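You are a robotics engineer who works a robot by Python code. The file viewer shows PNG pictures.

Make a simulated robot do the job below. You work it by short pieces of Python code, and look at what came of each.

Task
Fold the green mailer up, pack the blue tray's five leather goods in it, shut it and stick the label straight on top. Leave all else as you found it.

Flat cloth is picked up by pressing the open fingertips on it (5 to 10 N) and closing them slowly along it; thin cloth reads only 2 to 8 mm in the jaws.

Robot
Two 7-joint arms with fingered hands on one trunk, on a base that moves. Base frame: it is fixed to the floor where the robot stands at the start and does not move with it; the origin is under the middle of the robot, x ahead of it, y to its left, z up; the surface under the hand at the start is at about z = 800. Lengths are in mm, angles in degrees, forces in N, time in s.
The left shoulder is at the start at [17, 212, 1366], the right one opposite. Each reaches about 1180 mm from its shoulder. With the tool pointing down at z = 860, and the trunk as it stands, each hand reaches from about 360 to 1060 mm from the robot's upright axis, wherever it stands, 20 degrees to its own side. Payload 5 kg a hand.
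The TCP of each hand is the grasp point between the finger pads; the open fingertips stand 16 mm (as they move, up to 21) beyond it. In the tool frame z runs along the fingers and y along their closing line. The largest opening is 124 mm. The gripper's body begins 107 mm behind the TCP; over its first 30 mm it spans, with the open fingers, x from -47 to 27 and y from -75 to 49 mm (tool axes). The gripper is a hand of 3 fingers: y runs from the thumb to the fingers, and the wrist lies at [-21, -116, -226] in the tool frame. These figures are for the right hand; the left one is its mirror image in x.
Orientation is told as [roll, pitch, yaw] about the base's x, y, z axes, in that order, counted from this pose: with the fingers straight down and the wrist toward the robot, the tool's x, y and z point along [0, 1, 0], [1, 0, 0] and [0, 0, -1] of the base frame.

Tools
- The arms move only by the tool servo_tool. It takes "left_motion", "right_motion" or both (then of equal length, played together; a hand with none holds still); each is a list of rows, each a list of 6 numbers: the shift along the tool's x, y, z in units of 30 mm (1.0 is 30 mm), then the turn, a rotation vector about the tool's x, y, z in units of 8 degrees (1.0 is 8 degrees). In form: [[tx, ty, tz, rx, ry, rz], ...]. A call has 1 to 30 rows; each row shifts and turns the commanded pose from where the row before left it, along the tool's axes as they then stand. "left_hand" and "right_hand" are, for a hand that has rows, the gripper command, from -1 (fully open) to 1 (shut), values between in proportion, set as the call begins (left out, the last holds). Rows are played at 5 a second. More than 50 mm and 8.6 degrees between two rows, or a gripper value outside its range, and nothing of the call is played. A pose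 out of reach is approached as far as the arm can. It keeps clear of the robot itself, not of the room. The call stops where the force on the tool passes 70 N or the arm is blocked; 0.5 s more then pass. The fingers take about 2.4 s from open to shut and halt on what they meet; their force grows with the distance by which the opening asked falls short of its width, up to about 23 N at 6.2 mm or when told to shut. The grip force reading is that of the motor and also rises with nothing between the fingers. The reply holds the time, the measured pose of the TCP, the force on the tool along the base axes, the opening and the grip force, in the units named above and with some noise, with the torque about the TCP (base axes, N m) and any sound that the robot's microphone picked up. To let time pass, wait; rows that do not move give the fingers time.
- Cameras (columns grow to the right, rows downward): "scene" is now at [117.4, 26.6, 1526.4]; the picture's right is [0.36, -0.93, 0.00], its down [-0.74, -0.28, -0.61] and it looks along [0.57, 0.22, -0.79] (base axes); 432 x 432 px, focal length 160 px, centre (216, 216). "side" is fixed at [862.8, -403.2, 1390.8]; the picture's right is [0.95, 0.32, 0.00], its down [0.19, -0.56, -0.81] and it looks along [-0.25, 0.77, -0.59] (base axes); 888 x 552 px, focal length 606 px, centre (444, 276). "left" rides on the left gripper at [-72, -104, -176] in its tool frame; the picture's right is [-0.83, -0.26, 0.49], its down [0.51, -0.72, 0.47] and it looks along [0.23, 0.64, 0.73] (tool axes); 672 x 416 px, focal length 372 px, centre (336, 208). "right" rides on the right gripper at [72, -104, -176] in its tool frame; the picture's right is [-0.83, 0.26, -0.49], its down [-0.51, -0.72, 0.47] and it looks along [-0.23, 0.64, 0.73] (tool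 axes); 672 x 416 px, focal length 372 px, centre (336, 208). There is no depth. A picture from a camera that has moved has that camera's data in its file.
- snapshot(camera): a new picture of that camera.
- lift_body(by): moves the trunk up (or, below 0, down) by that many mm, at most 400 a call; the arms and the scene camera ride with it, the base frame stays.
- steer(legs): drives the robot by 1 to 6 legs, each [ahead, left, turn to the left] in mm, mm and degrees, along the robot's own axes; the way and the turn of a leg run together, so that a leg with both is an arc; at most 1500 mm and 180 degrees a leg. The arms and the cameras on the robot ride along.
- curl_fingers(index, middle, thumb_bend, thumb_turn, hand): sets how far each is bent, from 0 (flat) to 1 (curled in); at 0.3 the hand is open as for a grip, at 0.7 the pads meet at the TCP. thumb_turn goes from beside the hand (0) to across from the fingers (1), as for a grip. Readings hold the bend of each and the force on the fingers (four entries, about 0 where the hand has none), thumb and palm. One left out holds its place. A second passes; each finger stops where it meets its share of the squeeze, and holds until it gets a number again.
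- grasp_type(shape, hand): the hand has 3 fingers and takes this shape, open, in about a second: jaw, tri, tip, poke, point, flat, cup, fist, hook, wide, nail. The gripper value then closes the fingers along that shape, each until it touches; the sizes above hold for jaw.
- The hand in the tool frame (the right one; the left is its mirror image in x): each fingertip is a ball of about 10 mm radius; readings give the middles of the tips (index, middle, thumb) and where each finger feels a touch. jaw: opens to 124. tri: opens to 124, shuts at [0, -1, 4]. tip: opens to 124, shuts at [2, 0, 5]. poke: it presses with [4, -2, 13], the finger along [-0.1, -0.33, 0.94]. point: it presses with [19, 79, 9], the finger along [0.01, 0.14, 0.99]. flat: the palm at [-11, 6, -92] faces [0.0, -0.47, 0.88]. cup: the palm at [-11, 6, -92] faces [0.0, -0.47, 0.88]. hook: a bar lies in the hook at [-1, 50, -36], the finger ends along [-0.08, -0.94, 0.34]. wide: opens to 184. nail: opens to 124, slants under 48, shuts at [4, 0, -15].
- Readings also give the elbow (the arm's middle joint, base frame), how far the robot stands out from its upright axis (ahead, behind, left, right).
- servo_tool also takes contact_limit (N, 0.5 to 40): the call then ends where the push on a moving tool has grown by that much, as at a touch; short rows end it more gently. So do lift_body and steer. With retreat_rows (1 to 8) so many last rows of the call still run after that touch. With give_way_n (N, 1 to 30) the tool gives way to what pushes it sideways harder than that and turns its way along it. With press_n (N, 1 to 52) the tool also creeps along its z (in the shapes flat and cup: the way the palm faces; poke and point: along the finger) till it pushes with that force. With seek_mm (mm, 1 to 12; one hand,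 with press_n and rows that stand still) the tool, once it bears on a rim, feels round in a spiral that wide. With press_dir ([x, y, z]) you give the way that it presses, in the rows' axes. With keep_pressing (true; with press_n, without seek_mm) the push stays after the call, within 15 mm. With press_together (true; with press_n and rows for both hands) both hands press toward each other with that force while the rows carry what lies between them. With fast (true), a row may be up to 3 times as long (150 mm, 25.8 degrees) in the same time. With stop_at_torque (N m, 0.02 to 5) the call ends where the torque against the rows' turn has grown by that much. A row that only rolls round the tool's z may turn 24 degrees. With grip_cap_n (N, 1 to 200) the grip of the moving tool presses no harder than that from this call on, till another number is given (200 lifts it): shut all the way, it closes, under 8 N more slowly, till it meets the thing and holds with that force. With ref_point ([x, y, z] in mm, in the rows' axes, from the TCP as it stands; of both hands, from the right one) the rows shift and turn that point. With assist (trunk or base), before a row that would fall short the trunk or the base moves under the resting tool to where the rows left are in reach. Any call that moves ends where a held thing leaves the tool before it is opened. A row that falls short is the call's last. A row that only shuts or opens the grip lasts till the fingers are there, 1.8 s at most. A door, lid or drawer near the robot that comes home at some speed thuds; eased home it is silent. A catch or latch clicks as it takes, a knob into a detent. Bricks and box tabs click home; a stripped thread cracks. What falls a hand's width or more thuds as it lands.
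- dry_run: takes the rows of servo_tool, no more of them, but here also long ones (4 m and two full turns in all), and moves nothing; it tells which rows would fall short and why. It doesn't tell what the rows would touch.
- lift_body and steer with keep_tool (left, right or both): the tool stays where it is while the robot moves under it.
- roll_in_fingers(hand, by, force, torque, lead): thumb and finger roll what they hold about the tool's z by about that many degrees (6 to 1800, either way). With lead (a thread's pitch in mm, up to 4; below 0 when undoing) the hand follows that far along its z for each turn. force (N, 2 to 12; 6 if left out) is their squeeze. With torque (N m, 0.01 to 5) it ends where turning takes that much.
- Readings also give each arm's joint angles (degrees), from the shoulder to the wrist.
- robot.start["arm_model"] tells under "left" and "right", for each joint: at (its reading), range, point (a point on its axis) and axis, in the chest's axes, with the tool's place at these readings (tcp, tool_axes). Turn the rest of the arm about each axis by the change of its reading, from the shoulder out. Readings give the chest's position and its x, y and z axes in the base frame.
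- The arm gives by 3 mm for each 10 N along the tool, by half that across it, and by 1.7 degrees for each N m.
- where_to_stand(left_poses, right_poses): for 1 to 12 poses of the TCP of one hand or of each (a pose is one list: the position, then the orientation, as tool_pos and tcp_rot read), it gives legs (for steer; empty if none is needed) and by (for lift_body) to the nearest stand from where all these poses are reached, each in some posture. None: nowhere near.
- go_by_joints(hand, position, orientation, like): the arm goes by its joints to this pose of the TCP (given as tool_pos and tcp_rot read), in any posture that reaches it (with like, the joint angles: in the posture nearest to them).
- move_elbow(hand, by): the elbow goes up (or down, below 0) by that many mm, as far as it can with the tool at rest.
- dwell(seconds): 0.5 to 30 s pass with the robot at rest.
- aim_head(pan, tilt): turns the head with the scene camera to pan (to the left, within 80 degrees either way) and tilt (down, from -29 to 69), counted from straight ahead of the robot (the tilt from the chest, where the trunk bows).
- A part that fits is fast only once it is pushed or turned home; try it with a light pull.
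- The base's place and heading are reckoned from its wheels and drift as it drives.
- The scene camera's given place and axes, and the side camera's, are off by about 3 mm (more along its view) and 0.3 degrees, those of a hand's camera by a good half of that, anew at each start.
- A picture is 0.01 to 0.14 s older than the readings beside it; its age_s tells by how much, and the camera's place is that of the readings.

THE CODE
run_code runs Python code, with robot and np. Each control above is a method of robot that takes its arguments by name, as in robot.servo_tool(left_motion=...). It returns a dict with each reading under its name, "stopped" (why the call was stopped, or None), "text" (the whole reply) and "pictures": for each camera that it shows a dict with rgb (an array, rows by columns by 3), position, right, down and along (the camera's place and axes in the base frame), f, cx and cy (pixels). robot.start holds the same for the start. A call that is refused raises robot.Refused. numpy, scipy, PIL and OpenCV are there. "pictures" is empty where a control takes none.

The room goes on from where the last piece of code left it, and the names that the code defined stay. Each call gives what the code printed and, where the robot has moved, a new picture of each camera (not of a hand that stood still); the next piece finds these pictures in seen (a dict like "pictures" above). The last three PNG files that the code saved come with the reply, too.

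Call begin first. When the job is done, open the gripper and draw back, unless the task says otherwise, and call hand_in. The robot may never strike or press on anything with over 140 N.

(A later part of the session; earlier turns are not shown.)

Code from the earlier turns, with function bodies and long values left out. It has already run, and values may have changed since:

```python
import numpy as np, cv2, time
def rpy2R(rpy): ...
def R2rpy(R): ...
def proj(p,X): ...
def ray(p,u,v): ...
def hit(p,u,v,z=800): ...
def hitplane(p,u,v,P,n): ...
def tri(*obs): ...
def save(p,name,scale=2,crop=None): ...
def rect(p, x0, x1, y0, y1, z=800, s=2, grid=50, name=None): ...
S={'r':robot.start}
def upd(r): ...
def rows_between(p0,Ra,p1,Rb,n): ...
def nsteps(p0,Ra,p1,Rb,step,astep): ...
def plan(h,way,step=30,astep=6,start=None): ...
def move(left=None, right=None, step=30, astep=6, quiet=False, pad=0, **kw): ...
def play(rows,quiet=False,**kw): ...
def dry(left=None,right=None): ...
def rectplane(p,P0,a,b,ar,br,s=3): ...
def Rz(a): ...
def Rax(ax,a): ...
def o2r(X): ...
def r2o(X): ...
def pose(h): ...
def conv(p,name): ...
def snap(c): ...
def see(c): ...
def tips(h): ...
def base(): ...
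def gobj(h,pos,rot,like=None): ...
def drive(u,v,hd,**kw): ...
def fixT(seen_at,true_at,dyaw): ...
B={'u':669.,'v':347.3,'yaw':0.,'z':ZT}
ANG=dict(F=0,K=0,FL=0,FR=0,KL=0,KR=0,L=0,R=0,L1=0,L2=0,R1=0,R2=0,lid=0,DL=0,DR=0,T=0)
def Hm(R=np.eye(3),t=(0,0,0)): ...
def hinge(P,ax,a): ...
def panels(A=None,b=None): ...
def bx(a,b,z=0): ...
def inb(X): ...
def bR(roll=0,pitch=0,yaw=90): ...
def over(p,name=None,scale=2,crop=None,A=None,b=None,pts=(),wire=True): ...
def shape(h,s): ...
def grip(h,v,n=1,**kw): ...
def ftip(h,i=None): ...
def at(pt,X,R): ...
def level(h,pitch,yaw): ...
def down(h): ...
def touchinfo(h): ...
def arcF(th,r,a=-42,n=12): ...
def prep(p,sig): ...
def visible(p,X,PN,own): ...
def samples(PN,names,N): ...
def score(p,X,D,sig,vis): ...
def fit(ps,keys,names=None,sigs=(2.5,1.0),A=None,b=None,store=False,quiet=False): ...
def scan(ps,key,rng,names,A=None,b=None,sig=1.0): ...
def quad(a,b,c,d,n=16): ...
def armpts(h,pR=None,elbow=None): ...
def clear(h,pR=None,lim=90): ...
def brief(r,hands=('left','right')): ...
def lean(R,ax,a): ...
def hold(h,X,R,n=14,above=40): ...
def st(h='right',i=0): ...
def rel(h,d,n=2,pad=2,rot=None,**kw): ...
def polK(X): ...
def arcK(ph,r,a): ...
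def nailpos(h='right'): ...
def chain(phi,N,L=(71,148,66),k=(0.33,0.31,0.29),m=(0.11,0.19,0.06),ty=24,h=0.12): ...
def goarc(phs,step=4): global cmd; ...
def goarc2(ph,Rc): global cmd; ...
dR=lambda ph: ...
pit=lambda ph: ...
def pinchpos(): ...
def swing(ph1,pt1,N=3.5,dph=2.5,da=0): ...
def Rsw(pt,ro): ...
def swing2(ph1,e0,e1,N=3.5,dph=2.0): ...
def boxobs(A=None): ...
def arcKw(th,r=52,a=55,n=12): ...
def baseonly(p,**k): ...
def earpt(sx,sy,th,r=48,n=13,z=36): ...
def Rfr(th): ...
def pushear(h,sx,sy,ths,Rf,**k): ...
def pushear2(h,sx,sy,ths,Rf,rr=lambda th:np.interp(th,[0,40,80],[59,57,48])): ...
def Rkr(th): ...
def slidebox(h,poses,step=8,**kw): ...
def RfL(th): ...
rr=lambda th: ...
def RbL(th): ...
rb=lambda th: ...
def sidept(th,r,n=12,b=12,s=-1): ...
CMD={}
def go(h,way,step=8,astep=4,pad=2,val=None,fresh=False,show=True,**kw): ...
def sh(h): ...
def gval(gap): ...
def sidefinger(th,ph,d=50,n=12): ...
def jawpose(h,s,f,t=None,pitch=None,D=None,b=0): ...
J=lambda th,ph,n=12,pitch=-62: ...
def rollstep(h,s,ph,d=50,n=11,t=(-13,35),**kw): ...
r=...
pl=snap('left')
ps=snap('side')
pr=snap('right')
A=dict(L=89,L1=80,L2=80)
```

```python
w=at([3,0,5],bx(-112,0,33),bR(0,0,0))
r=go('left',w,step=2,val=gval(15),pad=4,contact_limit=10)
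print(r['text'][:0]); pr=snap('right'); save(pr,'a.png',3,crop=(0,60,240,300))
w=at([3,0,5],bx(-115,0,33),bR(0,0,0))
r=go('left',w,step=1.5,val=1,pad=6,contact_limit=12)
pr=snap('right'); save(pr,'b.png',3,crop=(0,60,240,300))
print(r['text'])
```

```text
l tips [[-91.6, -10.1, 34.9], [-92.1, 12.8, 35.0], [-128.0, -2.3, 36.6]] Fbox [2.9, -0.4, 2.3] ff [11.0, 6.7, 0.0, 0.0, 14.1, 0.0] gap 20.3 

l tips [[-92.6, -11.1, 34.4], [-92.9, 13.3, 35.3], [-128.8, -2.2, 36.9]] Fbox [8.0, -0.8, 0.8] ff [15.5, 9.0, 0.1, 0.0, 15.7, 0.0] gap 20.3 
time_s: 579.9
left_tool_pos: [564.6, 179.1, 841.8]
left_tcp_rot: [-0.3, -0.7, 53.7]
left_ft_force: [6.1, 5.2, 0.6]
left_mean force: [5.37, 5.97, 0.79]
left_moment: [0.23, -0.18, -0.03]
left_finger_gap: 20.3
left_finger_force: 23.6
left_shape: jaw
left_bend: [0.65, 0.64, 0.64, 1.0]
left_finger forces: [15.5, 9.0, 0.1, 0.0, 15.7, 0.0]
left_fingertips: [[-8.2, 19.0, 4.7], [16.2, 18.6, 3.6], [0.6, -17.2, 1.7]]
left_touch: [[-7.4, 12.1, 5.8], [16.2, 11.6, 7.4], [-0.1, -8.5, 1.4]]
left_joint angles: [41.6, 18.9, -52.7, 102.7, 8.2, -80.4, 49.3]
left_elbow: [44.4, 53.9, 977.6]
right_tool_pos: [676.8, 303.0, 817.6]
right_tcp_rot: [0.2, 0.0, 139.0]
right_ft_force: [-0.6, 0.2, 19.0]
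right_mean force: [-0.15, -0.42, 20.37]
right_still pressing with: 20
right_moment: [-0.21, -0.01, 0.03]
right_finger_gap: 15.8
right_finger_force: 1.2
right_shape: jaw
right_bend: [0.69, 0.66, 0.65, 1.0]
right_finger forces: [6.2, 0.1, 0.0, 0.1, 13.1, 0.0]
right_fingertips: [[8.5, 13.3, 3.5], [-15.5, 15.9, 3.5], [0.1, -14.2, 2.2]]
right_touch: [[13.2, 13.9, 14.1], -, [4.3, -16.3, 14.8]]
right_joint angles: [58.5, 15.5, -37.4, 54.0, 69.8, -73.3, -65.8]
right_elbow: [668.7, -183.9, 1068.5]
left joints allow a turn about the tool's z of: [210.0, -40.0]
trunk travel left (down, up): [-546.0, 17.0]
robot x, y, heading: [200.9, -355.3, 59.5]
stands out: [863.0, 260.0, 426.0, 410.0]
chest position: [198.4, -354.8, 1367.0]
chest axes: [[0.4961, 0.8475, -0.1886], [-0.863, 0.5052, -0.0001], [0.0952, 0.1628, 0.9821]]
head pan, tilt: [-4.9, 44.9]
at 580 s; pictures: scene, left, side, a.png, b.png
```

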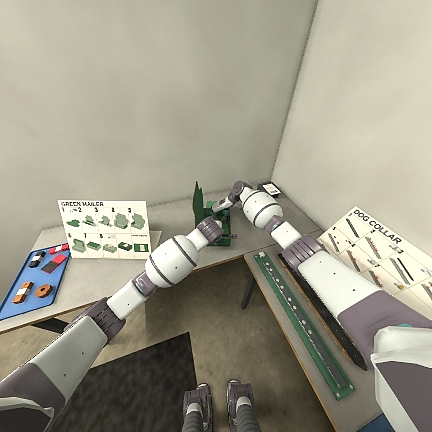

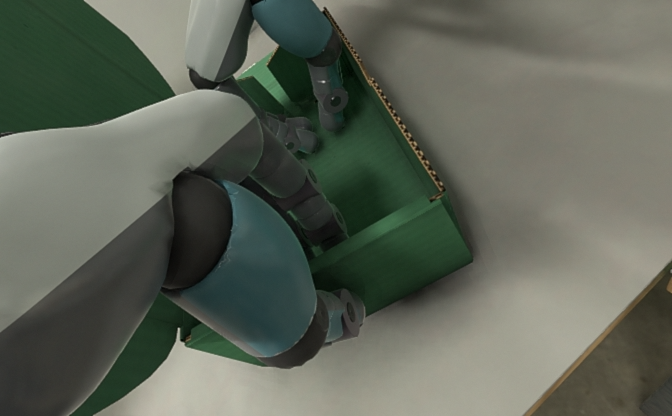

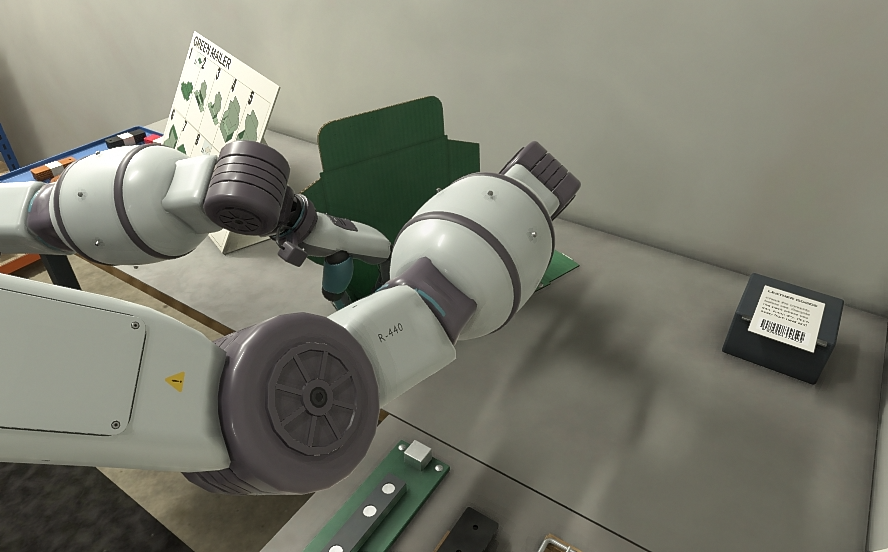

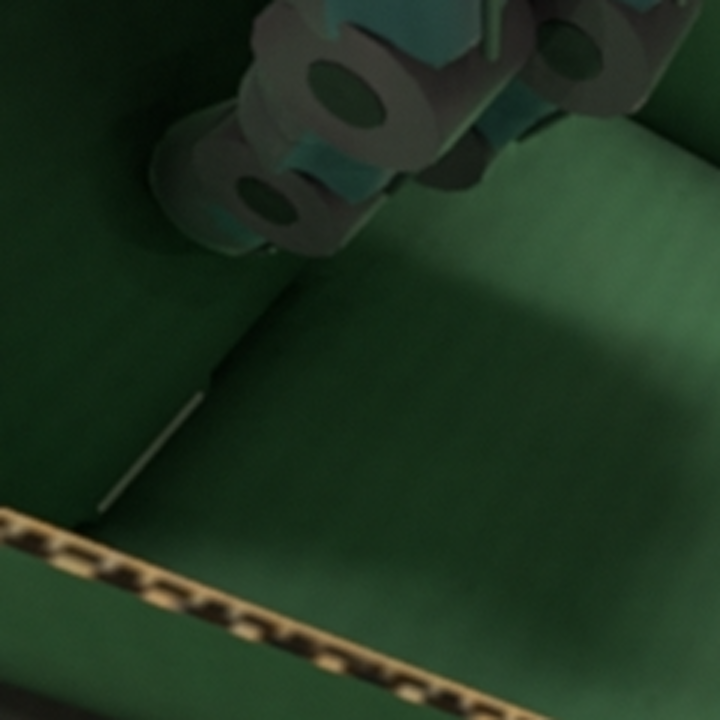

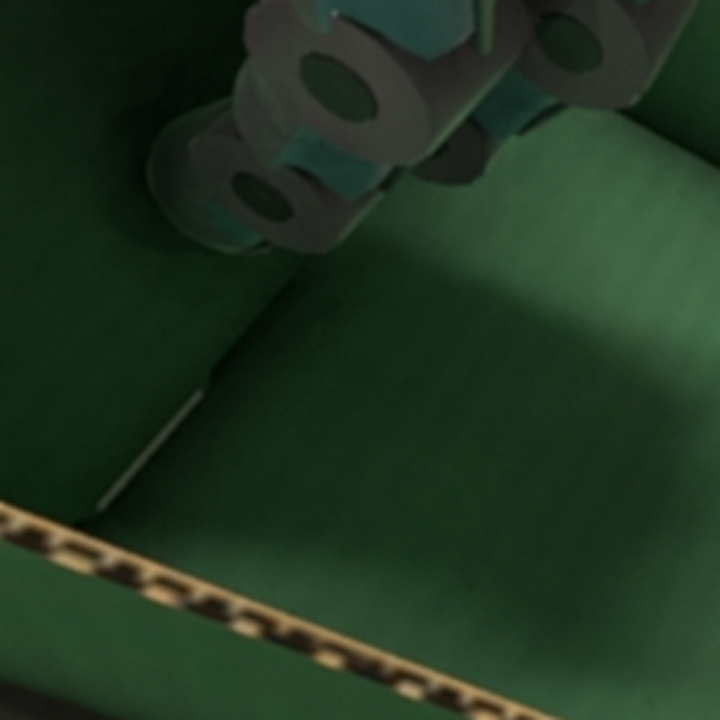

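```python
r=go('left',at([3,0,5],bx(-106,0,33),bR(0,0,0)),step=3,val=gval(30),pad=3)
r=go('left',at([3,0,5],bx(-102,0,15),bR(0,0,0)),step=3,val=gval(36),pad=3,contact_limit=6)
pr=snap('right'); save(pr,'a.png',3,crop=(0,60,240,300))
if not r['stopped']:
    r=go('left',at([3,0,5],bx(-106.5,0,15),bR(0,0,0)),step=1.5,val=1,pad=5)
    touchinfo('left')
    pr=snap('right'); save(pr,'b.png',3,crop=(0,60,240,300))
```

```text
l tips [[-80.4, -10.1, 34.6], [-80.4, 13.8, 35.2], [-128.6, -2.0, 36.1]] Fbox [-1.0, -0.3, 0.7] ff [0.7, 0.6, 0.0, 0.0, 3.0, 0.1] gap 30.0 
l tips [[-74.6, -11.6, 15.5], [-73.5, 12.8, 15.6], [-129.2, -2.1, 17.4]] Fbox [-1.6, 0.1, 1.0] ff [0.5, 0.1, 0.0, 0.0, 3.1, 0.1] gap 36.2 
l tips [[-89.6, -10.4, 15.7], [-88.5, 14.1, 17.0], [-128.6, -2.7, 18.8]] Fbox [-6.0, 0.3, 0.1] ff [7.1, 3.0, 0.0, 0.1, 17.6, 0.0] gap 24.9 
  tips [[493.8, 343.1, 818.7], [471.1, 352.4, 820.0], [473.1, 309.1, 821.8]] touch [([491.5, 337.6, 818.7], [0.3, -5.9, 0.0]), ([470.0, 345.8, 818.6], [-1.2, -6.6, 1.4]), ([476.8, 318.4, 822.0], [-0.3, 10.0, -0.2])]
at 586 s; pictures: scene, left, side, a.png, b.png
```

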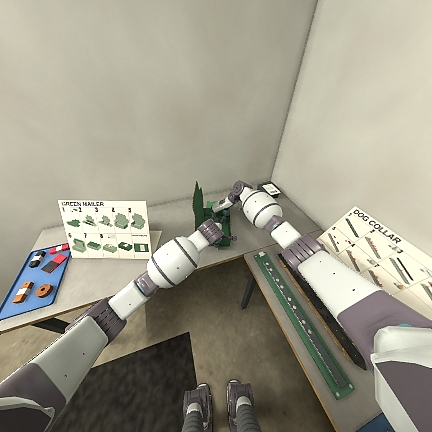

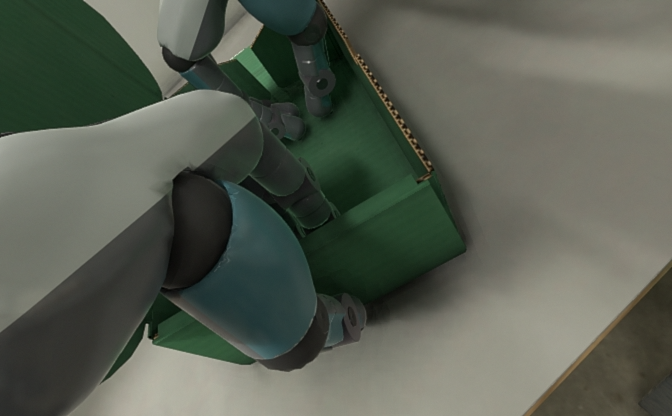

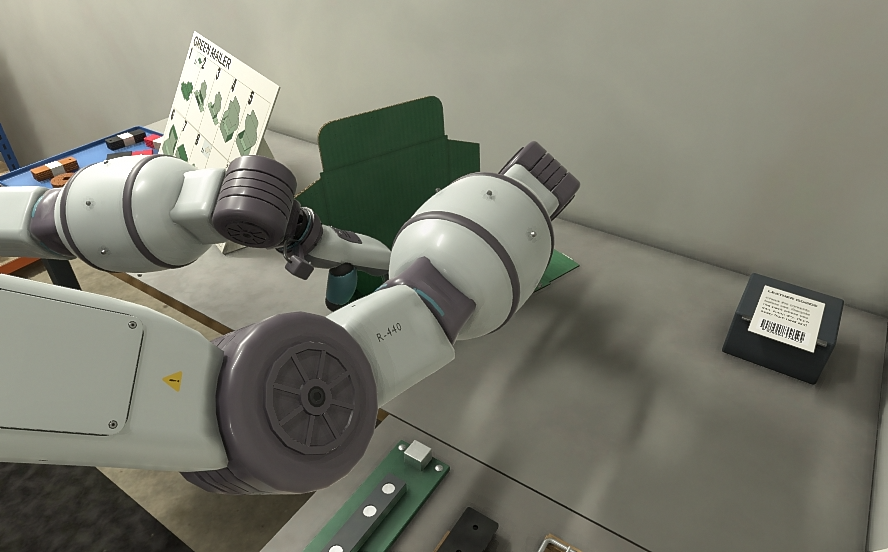

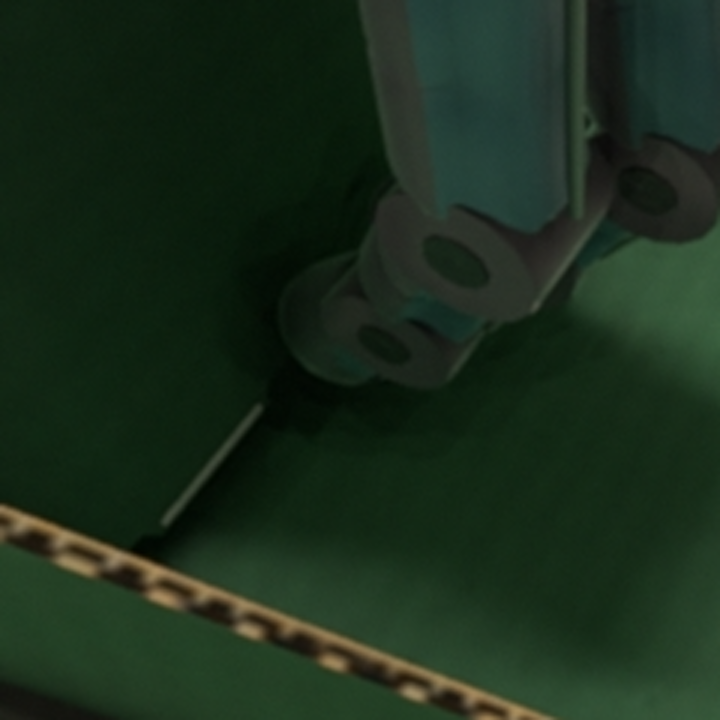

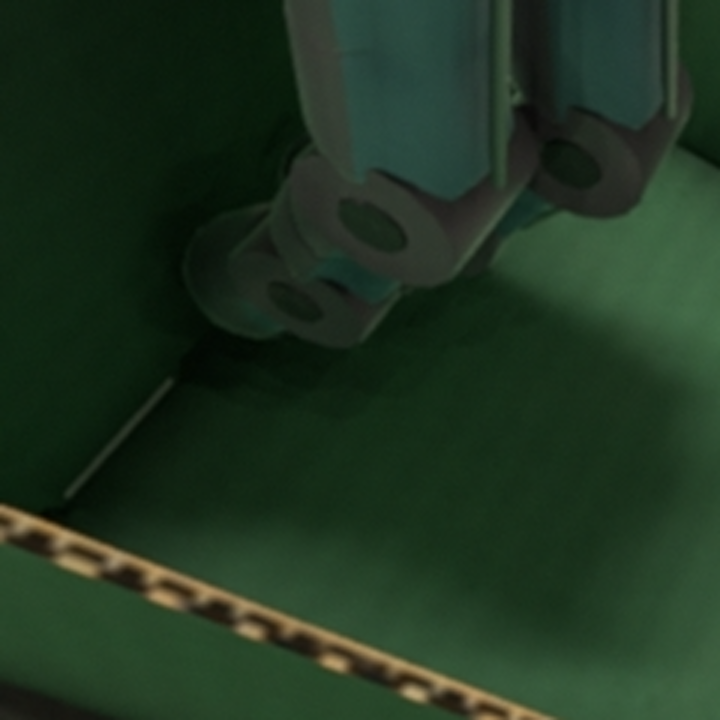

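```python
for a in (-109,-111,-113,-115):
    r=go('left',at([3,0,5],bx(a,0,15.5),bR(0,0,0)),step=2,val=1,pad=3)
    F=(S['TR']@r['left_mean force'])@Rz(B['yaw'])
    if F[0]>9: break
pr=snap('right'); save(pr,'b.png',3,crop=(0,60,240,300)); sh('right')
```

```text
l tips [[-92.4, -9.8, 15.5], [-91.3, 13.3, 15.1], [-127.4, -1.8, 16.3]] Fbox [-5.0, -0.2, -0.0] ff [7.9, 3.1, 0.0, 0.0, 18.0, 0.0] gap 22.7 
l tips [[-94.3, -10.5, 16.5], [-93.3, 12.6, 16.1], [-127.9, -3.3, 17.7]] Fbox [-4.4, 0.8, 0.1] ff [8.2, 3.3, 0.0, 0.0, 16.4, 0.1] gap 22.0 
l tips [[-100.7, -9.9, 15.4], [-100.1, 13.8, 15.2], [-127.8, -1.8, 16.3]] Fbox [-3.7, -1.0, 0.1] ff [7.4, 3.6, 0.0, 0.0, 16.7, 0.0] gap 16.2 
l tips [[-102.2, -10.3, 15.2], [-102.8, 13.8, 14.7], [-126.7, -1.9, 16.4]] Fbox [-4.6, 0.4, 0.1] ff [8.3, 4.7, 0.0, 0.1, 17.2, 0.1] gap 12.3 
r tips [[47.2, -6.1, 11.1], [71.4, -5.6, 11.1], [53.3, -34.3, 12.4]] Fbox [1.4, -1.0, 19.9] ff [6.7, 0.0, 0.0, 0.0, 13.0, 0.1] gap 15.8
at 590 s; pictures: scene, left, side, b.png
```

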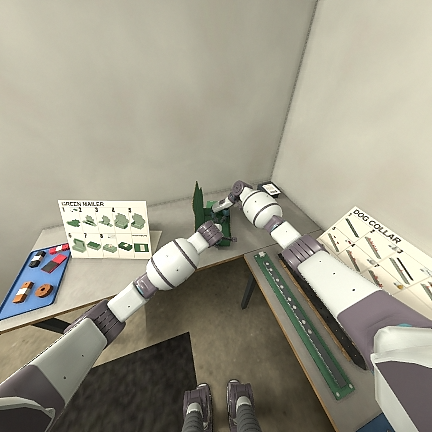

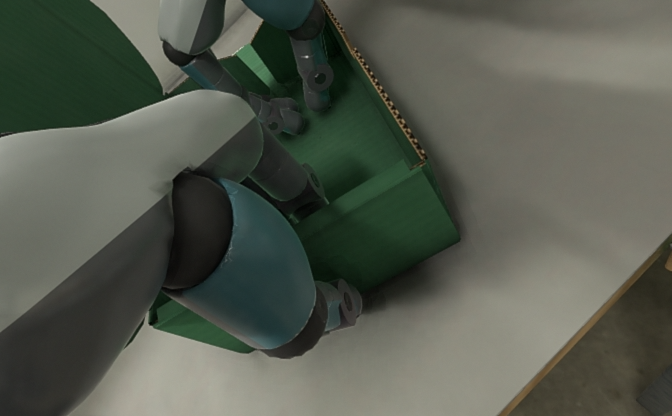

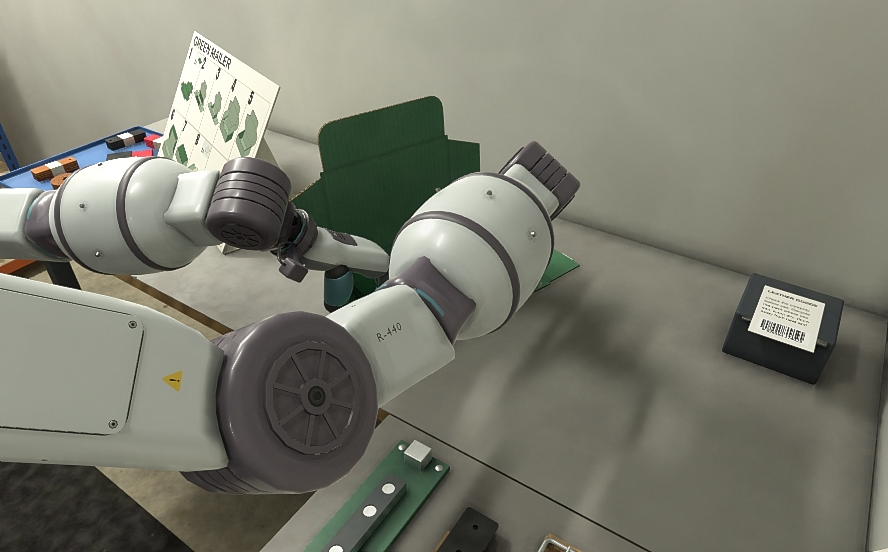

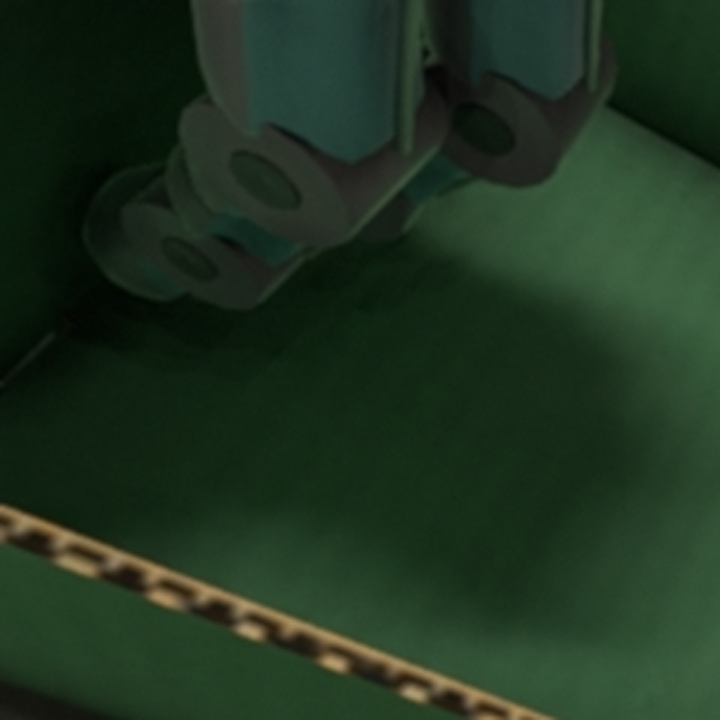

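```python
for a in (-116.5,-118,-119.5):
    r=go('left',at([3,0,5],bx(a,0,15.5),bR(0,0,0)),step=2,val=1,pad=3)
    F=(S['TR']@r['left_mean force'])@Rz(B['yaw'])
    print([k for k in r if 'sound' in k or 'hear' in k])
    if F[0]>7: break
touchinfo('left')
pr=snap('right'); save(pr,'b.png',3,crop=(0,60,240,300)); sh('right')
```

```text
l tips [[-102.5, -10.3, 15.3], [-103.0, 13.8, 14.8], [-126.9, -1.9, 16.5]] Fbox [-2.6, -0.2, 0.0] ff [8.7, 5.4, 0.0, 0.0, 16.7, 0.0] gap 11.7 
[]
l tips [[-104.5, -10.8, 15.5], [-103.3, 11.9, 16.7], [-128.5, -2.8, 17.4]] Fbox [2.0, -1.0, 0.2] ff [11.3, 7.7, 0.0, 0.0, 16.8, 0.0] gap 11.3 
[]
l tips [[-104.7, -10.9, 15.6], [-104.0, 13.1, 17.1], [-127.3, -2.5, 17.3]] Fbox [3.8, -0.3, 0.0] ff [12.0, 8.0, 0.0, 0.1, 16.3, 0.0] gap 11.3 
[]
  tips [[489.0, 328.7, 818.6], [466.7, 337.6, 820.1], [473.4, 310.3, 820.3]] touch [([486.9, 323.8, 818.3], [0.3, -5.3, 0.3]), ([464.5, 331.7, 819.7], [0.0, -6.3, 0.3]), ([476.1, 316.2, 820.1], [-0.5, 6.5, 0.2])]
r tips [[47.3, -6.2, 11.2], [71.5, -5.7, 11.1], [53.3, -34.3, 12.4]] Fbox [-1.0, -0.2, 21.6] ff [7.4, 0.1, 0.1, 0.0, 14.1, 0.1] gap 15.8
at 593 s; pictures: scene, side, b.png
```

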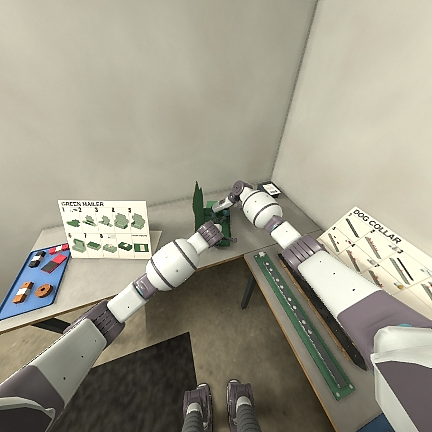

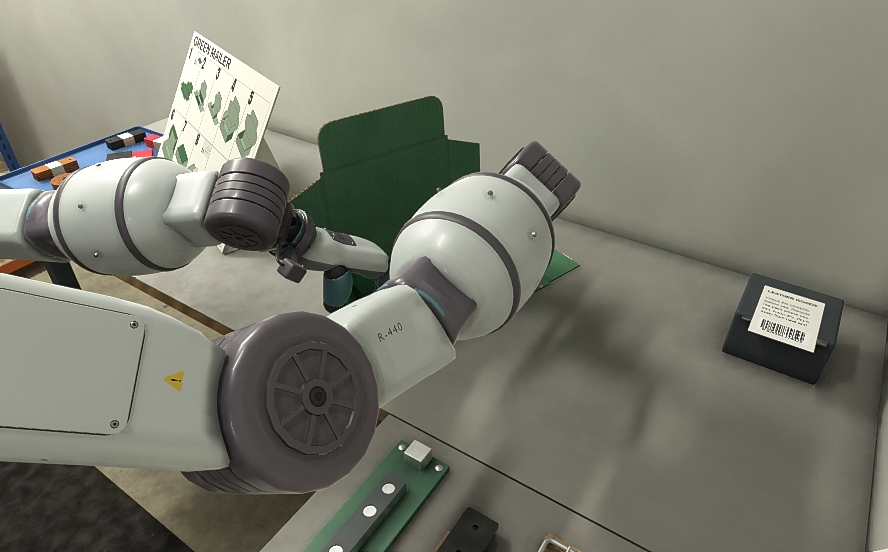

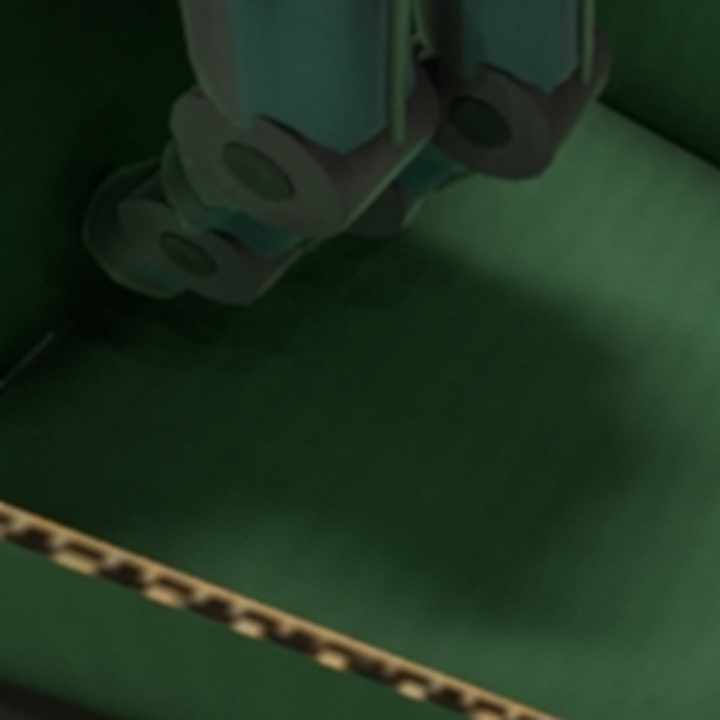

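```python
def bright(p,g=0.5,k=1.0):
    q=dict(p); q['rgb']=np.clip(255*(np.asarray(p['rgb'])/255.*k)**g,0,255).astype(np.uint8); return q
def avg(c,n=4):
    ps=[snap(c) for _ in range(n)]; q=dict(ps[0]); q['rgb']=np.mean([np.asarray(p['rgb'],float) for p in ps],0); return q
pr=avg('right',3); pl=avg('left',2)
A=dict(L=90,L1=90,L2=90)
save(bright(pr,0.6,3),'a.png',6,crop=(0,100,160,250))
over(bright(pr,0.6,3),'b.png',6,crop=(0,100,160,250),A=A)
save(bright(pl,0.7,1.5),'c.png',5,crop=(290,110,490,290))
```

```text
at 593 s; pictures: a.png, b.png, c.png
```

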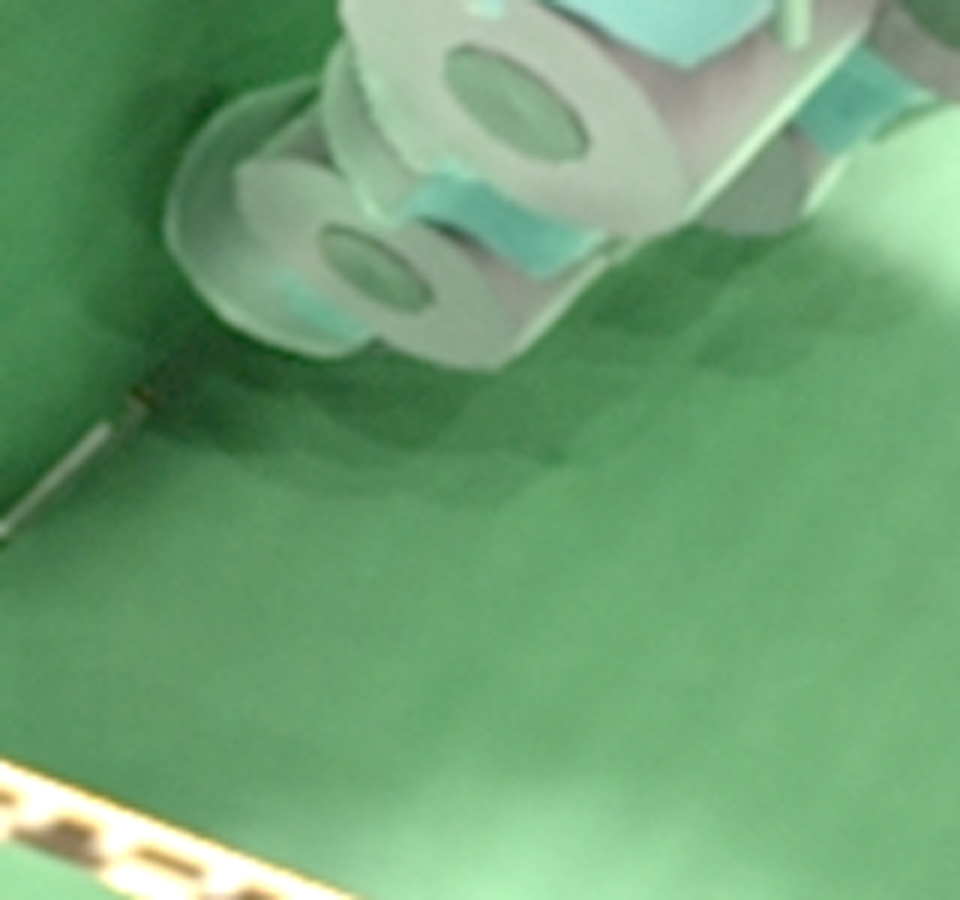

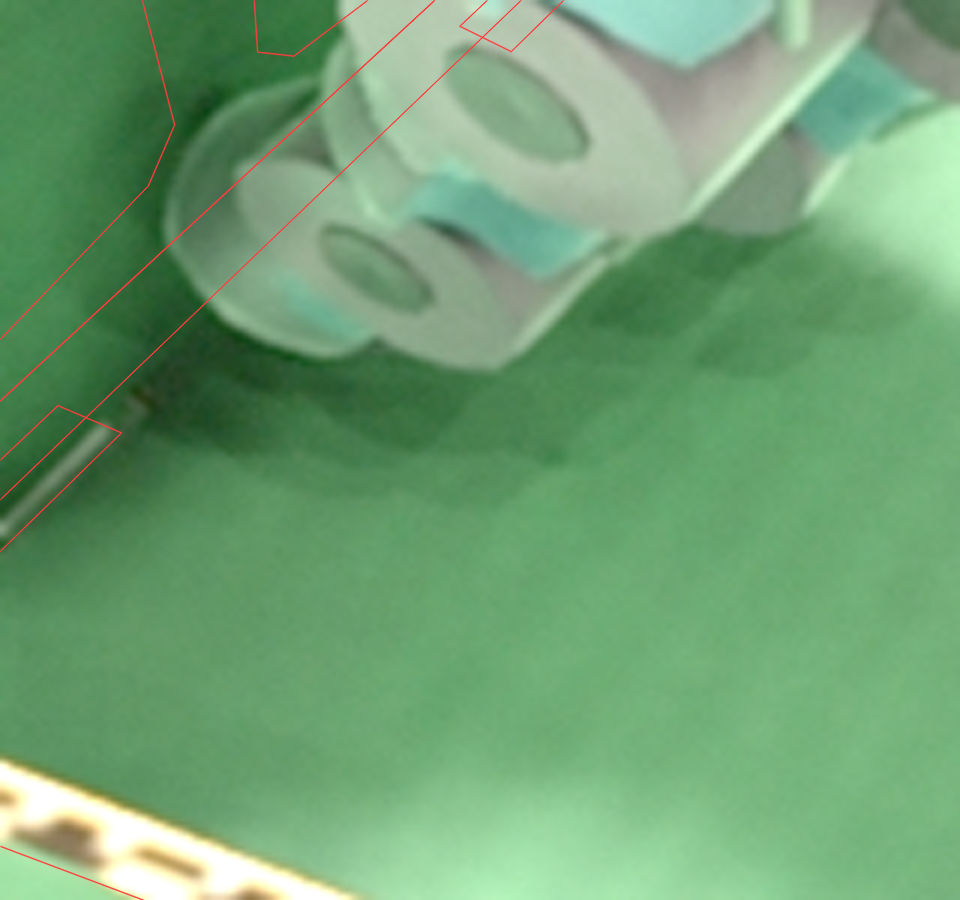

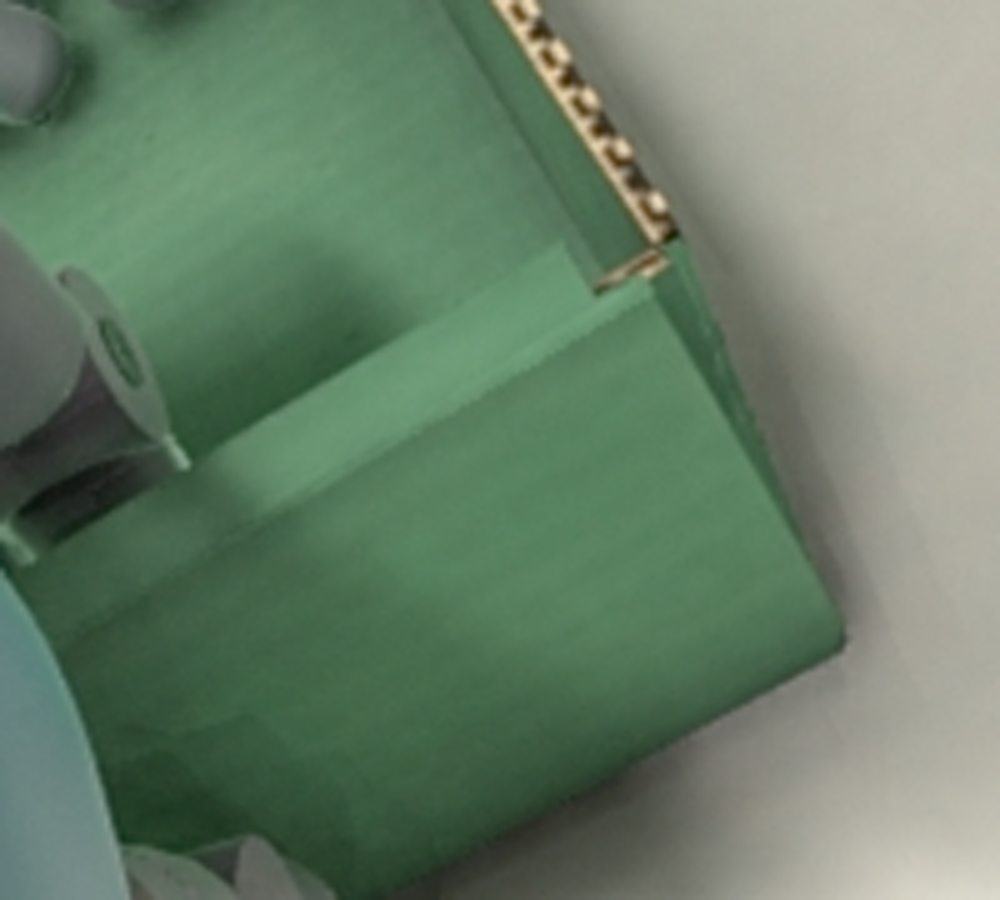

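```python
def extra(r):
    ks=[l for l in r['text'].split('\n') if not l.startswith(('left_','right_','time_s','left joints','right joints','trunk','robot x','stands','chest','head'))]
    if ks: print('  extra:',ks)
for a,z in ((-118.5,13),(-118.5,11)):
    r=go('left',at([3,0,5],bx(a,0,z),bR(0,0,0)),step=1.5,val=1,pad=3); extra(r)
touchinfo('left')
pr=avg('right',2); save(bright(pr,0.6,3),'a.png',6,crop=(0,100,160,250))
```

```text
l tips [[-104.6, -11.1, 15.3], [-103.8, 12.9, 16.8], [-129.3, -3.5, 16.9]] Fbox [2.4, -0.6, 1.2] ff [11.2, 7.9, 0.0, 0.0, 16.6, 0.0] gap 11.3 
l tips [[-104.8, -11.0, 15.1], [-104.0, 13.0, 16.6], [-127.3, -2.5, 16.7]] Fbox [3.2, -1.5, 5.1] ff [12.0, 8.6, 0.1, 0.0, 17.0, 0.1] gap 11.3 
  tips [[489.1, 328.6, 818.1], [466.8, 337.5, 819.6], [473.4, 310.3, 819.7]] touch [([487.4, 323.4, 818.2], [-0.2, -5.5, -0.1]), ([464.4, 331.2, 819.0], [0.1, -6.8, 0.5]), ([475.8, 316.3, 819.7], [-0.2, 6.5, 0.1])]
at 595 s; pictures: scene, side, a.png
```

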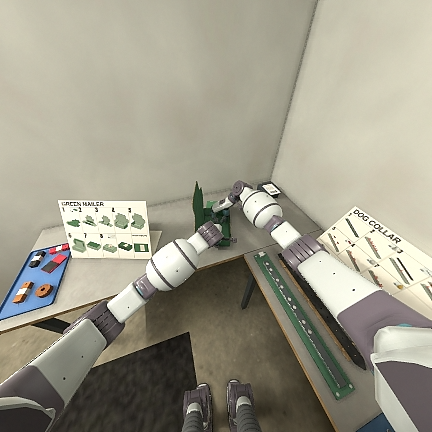

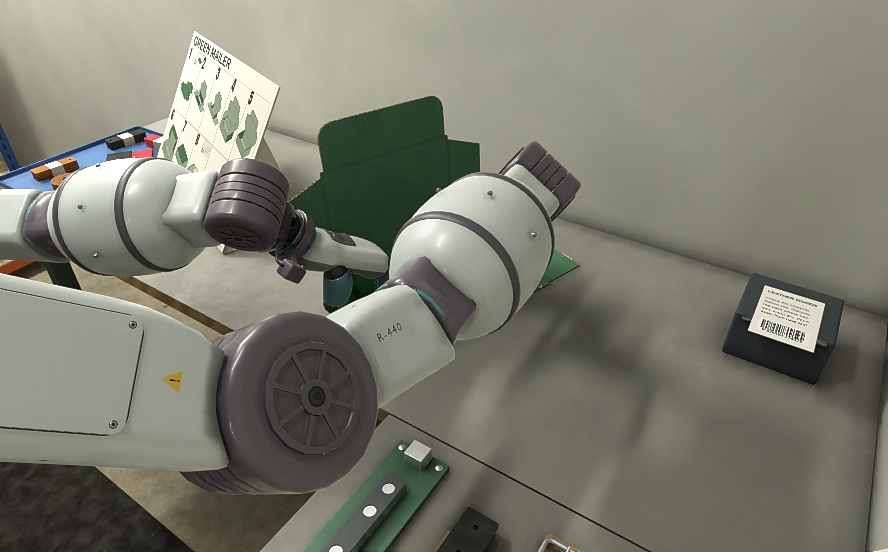

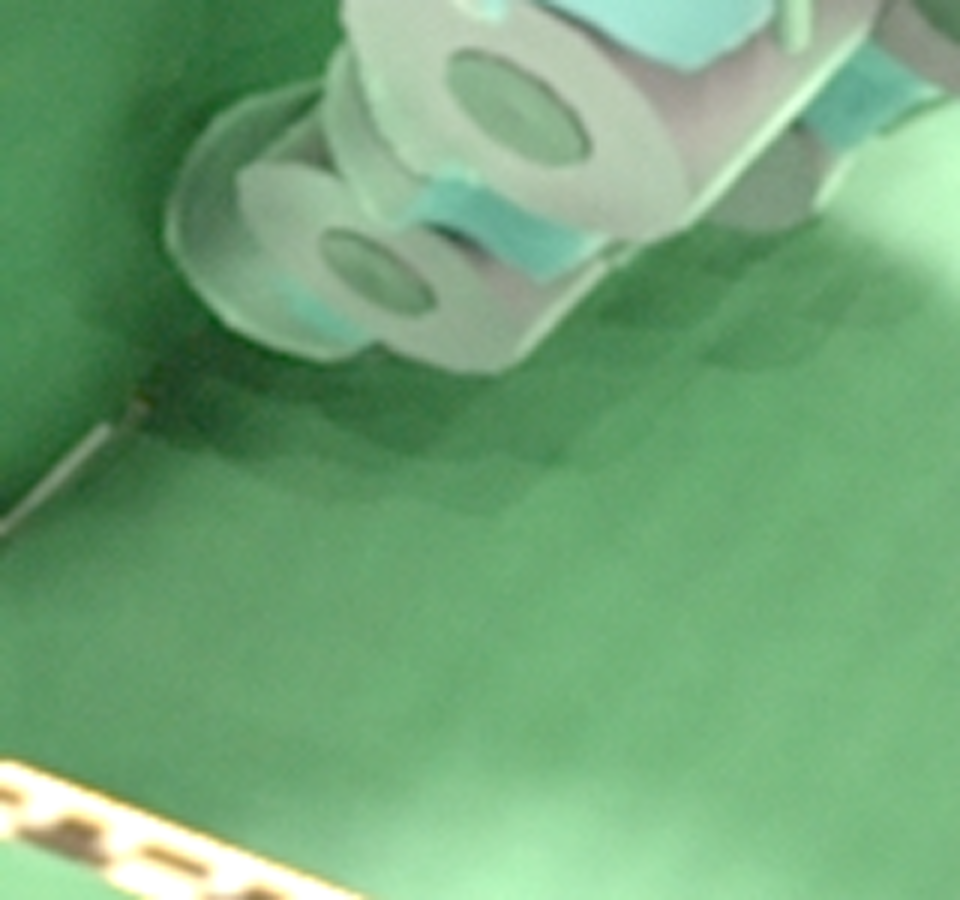

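```python
r=go('left',at([3,0,5],bx(-118.5,0,8),bR(0,0,0)),step=1.5,val=1,pad=3); extra(r)
r=go('left',at([3,0,5],bx(-116,0,15),bR(0,0,0)),step=3,pad=1); extra(r)
r=go('left',at([3,0,5],bx(-113,0,16),bR(0,0,0)),step=1.5,val=gval(22),pad=3); extra(r)
pr=avg('right',2); save(bright(pr,0.6,3),'a.png',6,crop=(0,100,160,250))
r=go('left',at([3,0,5],bx(-110,0,18),bR(0,0,0)),step=1.5,val=gval(45),pad=3); extra(r)
pr=avg('right',2); save(bright(pr,0.6,3),'b.png',6,crop=(0,100,160,250))
```

```text
l tips [[-103.8, -11.3, 14.9], [-104.0, 13.2, 14.8], [-127.4, -2.7, 16.1]] Fbox [0.2, 0.0, 10.7] ff [11.4, 9.2, 0.0, 0.1, 20.8, 0.1] gap 11.7 
l tips [[-103.5, -10.1, 15.4], [-103.6, 14.4, 15.3], [-127.0, -1.5, 16.8]] Fbox [-1.5, -0.3, -0.6] ff [9.7, 6.8, 0.0, 0.0, 19.2, 0.1] gap 11.5 
l tips [[-96.7, -10.1, 18.5], [-95.9, 14.3, 18.7], [-128.8, -0.3, 20.3]] Fbox [-0.7, -0.1, -0.7] ff [0.0, 0.0, 0.0, 0.0, 0.4, 0.0] gap 21.7 
  !! heard: click, click
  extra: ['heard: click, click']
l tips [[-78.4, -11.2, 18.5], [-77.8, 12.9, 18.0], [-143.3, -3.2, 18.1]] Fbox [0.1, -0.0, -0.0] ff [0.1, 0.0, 0.0, 0.0, 0.1, 0.1] gap 41.4
at 600 s; pictures: scene, left, side, a.png, b.png
```

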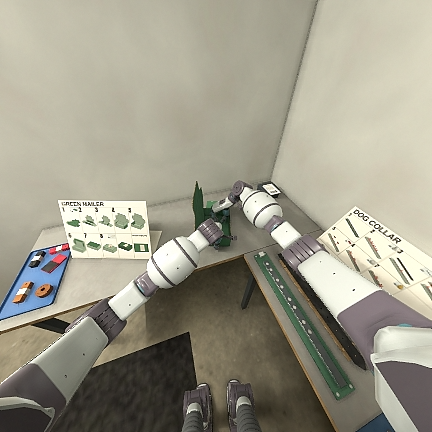

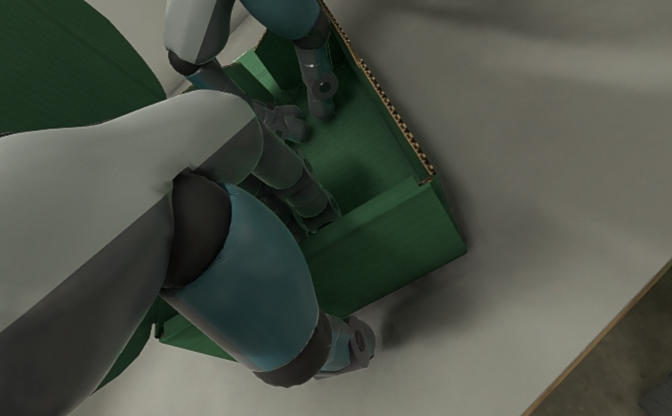

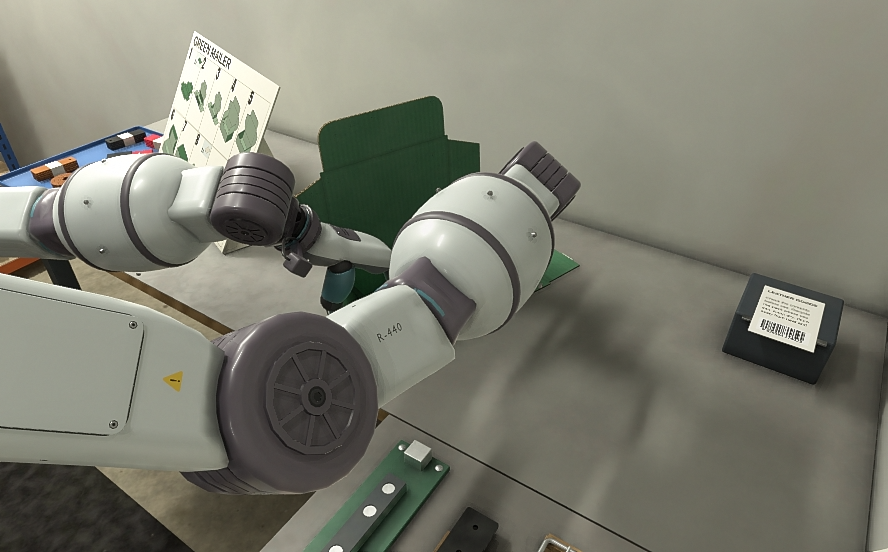

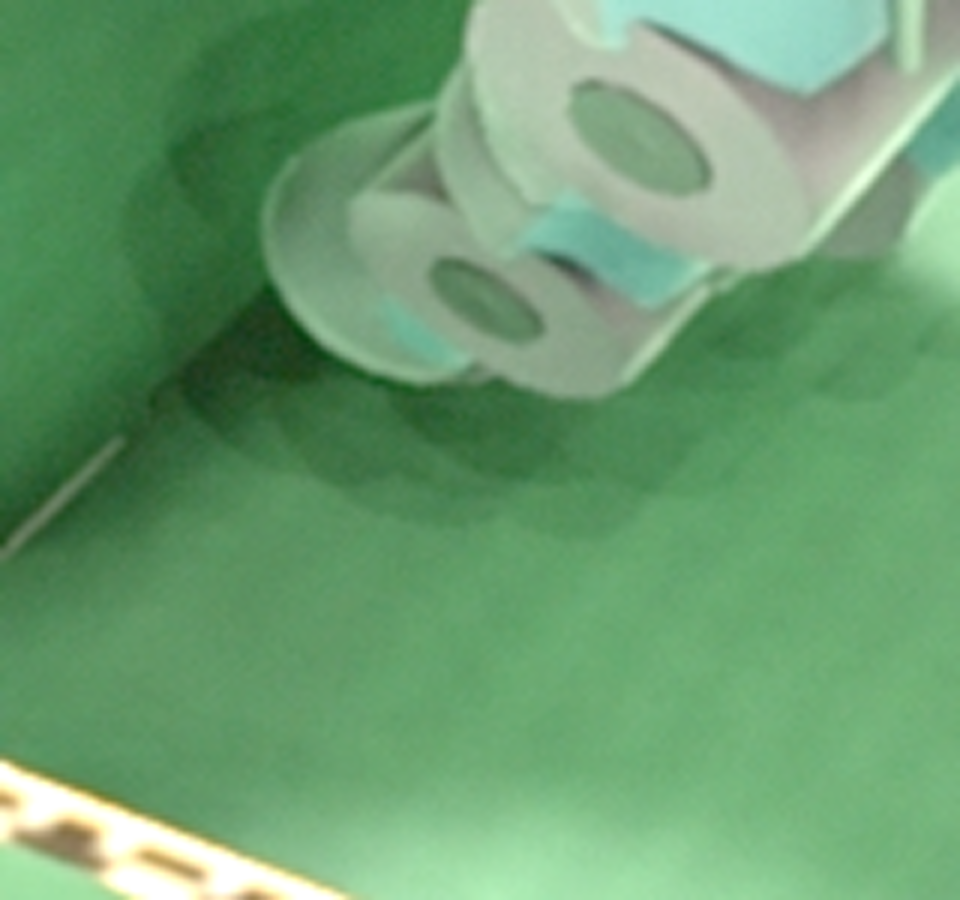

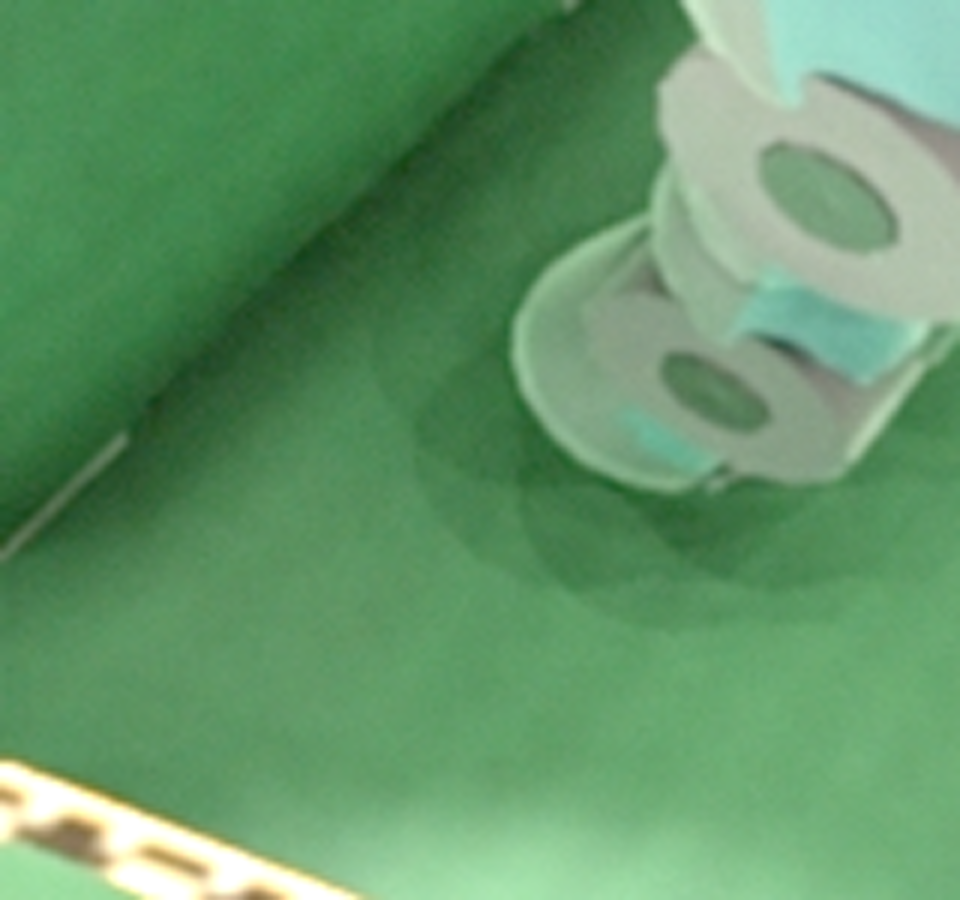

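```python
ANG.update(L=90,L1=90,L2=90,FL=90,KL=90); boxobs()
r=go('left',(bx(-115,0,115),bR(0,0,0)),step=15,val=gval(50),contact_limit=5,pad=0)
r=go('left',(bx(-235,25,130),bR(0,0,0)),step=25,pad=1)
CMD['right']=None
r=go('right',(bx(40,-20,115),bR(0,0,88)),step=15,fresh=True,val=gval(36))
pl=snap('left'); pr=snap('right')
A,b=fit([pl,pr],['u','v','yaw'],['base','L','L1','slotR1','slotR-1','R','R2'],sigs=(1.5,0.8))
A,b=fit([pl,pr],['F','K','lid'],['F','K','lid','DL','DR'],sigs=(2,0.8),b=b)
over(bright(pr,0.7,1.5),'a.png',1.5,A=A,b=b); over(bright(pl,0.7,1.3),'b.png',1.5,A=A,b=b); save(bright(pr,0.7,1.8),'c.png',3,crop=(0,60,300,416))
```

```text
l tips [[-82.4, -7.8, 112.3], [-81.5, 15.6, 113.3], [-152.5, -0.2, 113.4]] Fbox [-0.1, 0.1, -0.4] ff [0.0, 0.1, 0.0, 0.0, 0.0, 0.1] gap 47.6 
l tips [[-200.6, 18.7, 124.9], [-199.8, 42.1, 125.9], [-270.7, 26.3, 126.0]] Fbox [-0.3, -0.7, -0.1] ff [0.0, 0.1, 0.1, 0.0, 0.0, 0.0] gap 47.6 
r tips [[31.8, 9.6, 97.6], [55.0, 8.3, 99.1], [37.9, -47.5, 98.7]] Fbox [-0.4, 0.1, 0.3] ff [0.1, 0.1, 0.0, 0.0, 0.0, 0.0] gap 34.1 
fit ['left', 'right'] {'u': 513.0, 'v': 431.3, 'yaw': 69.9} 379
fit ['left', 'right'] {'F': 88.3, 'K': 86.2, 'lid': -1.0} 358
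at 608 s; pictures: scene, right, left, side, a.png, b.png, c.png
```

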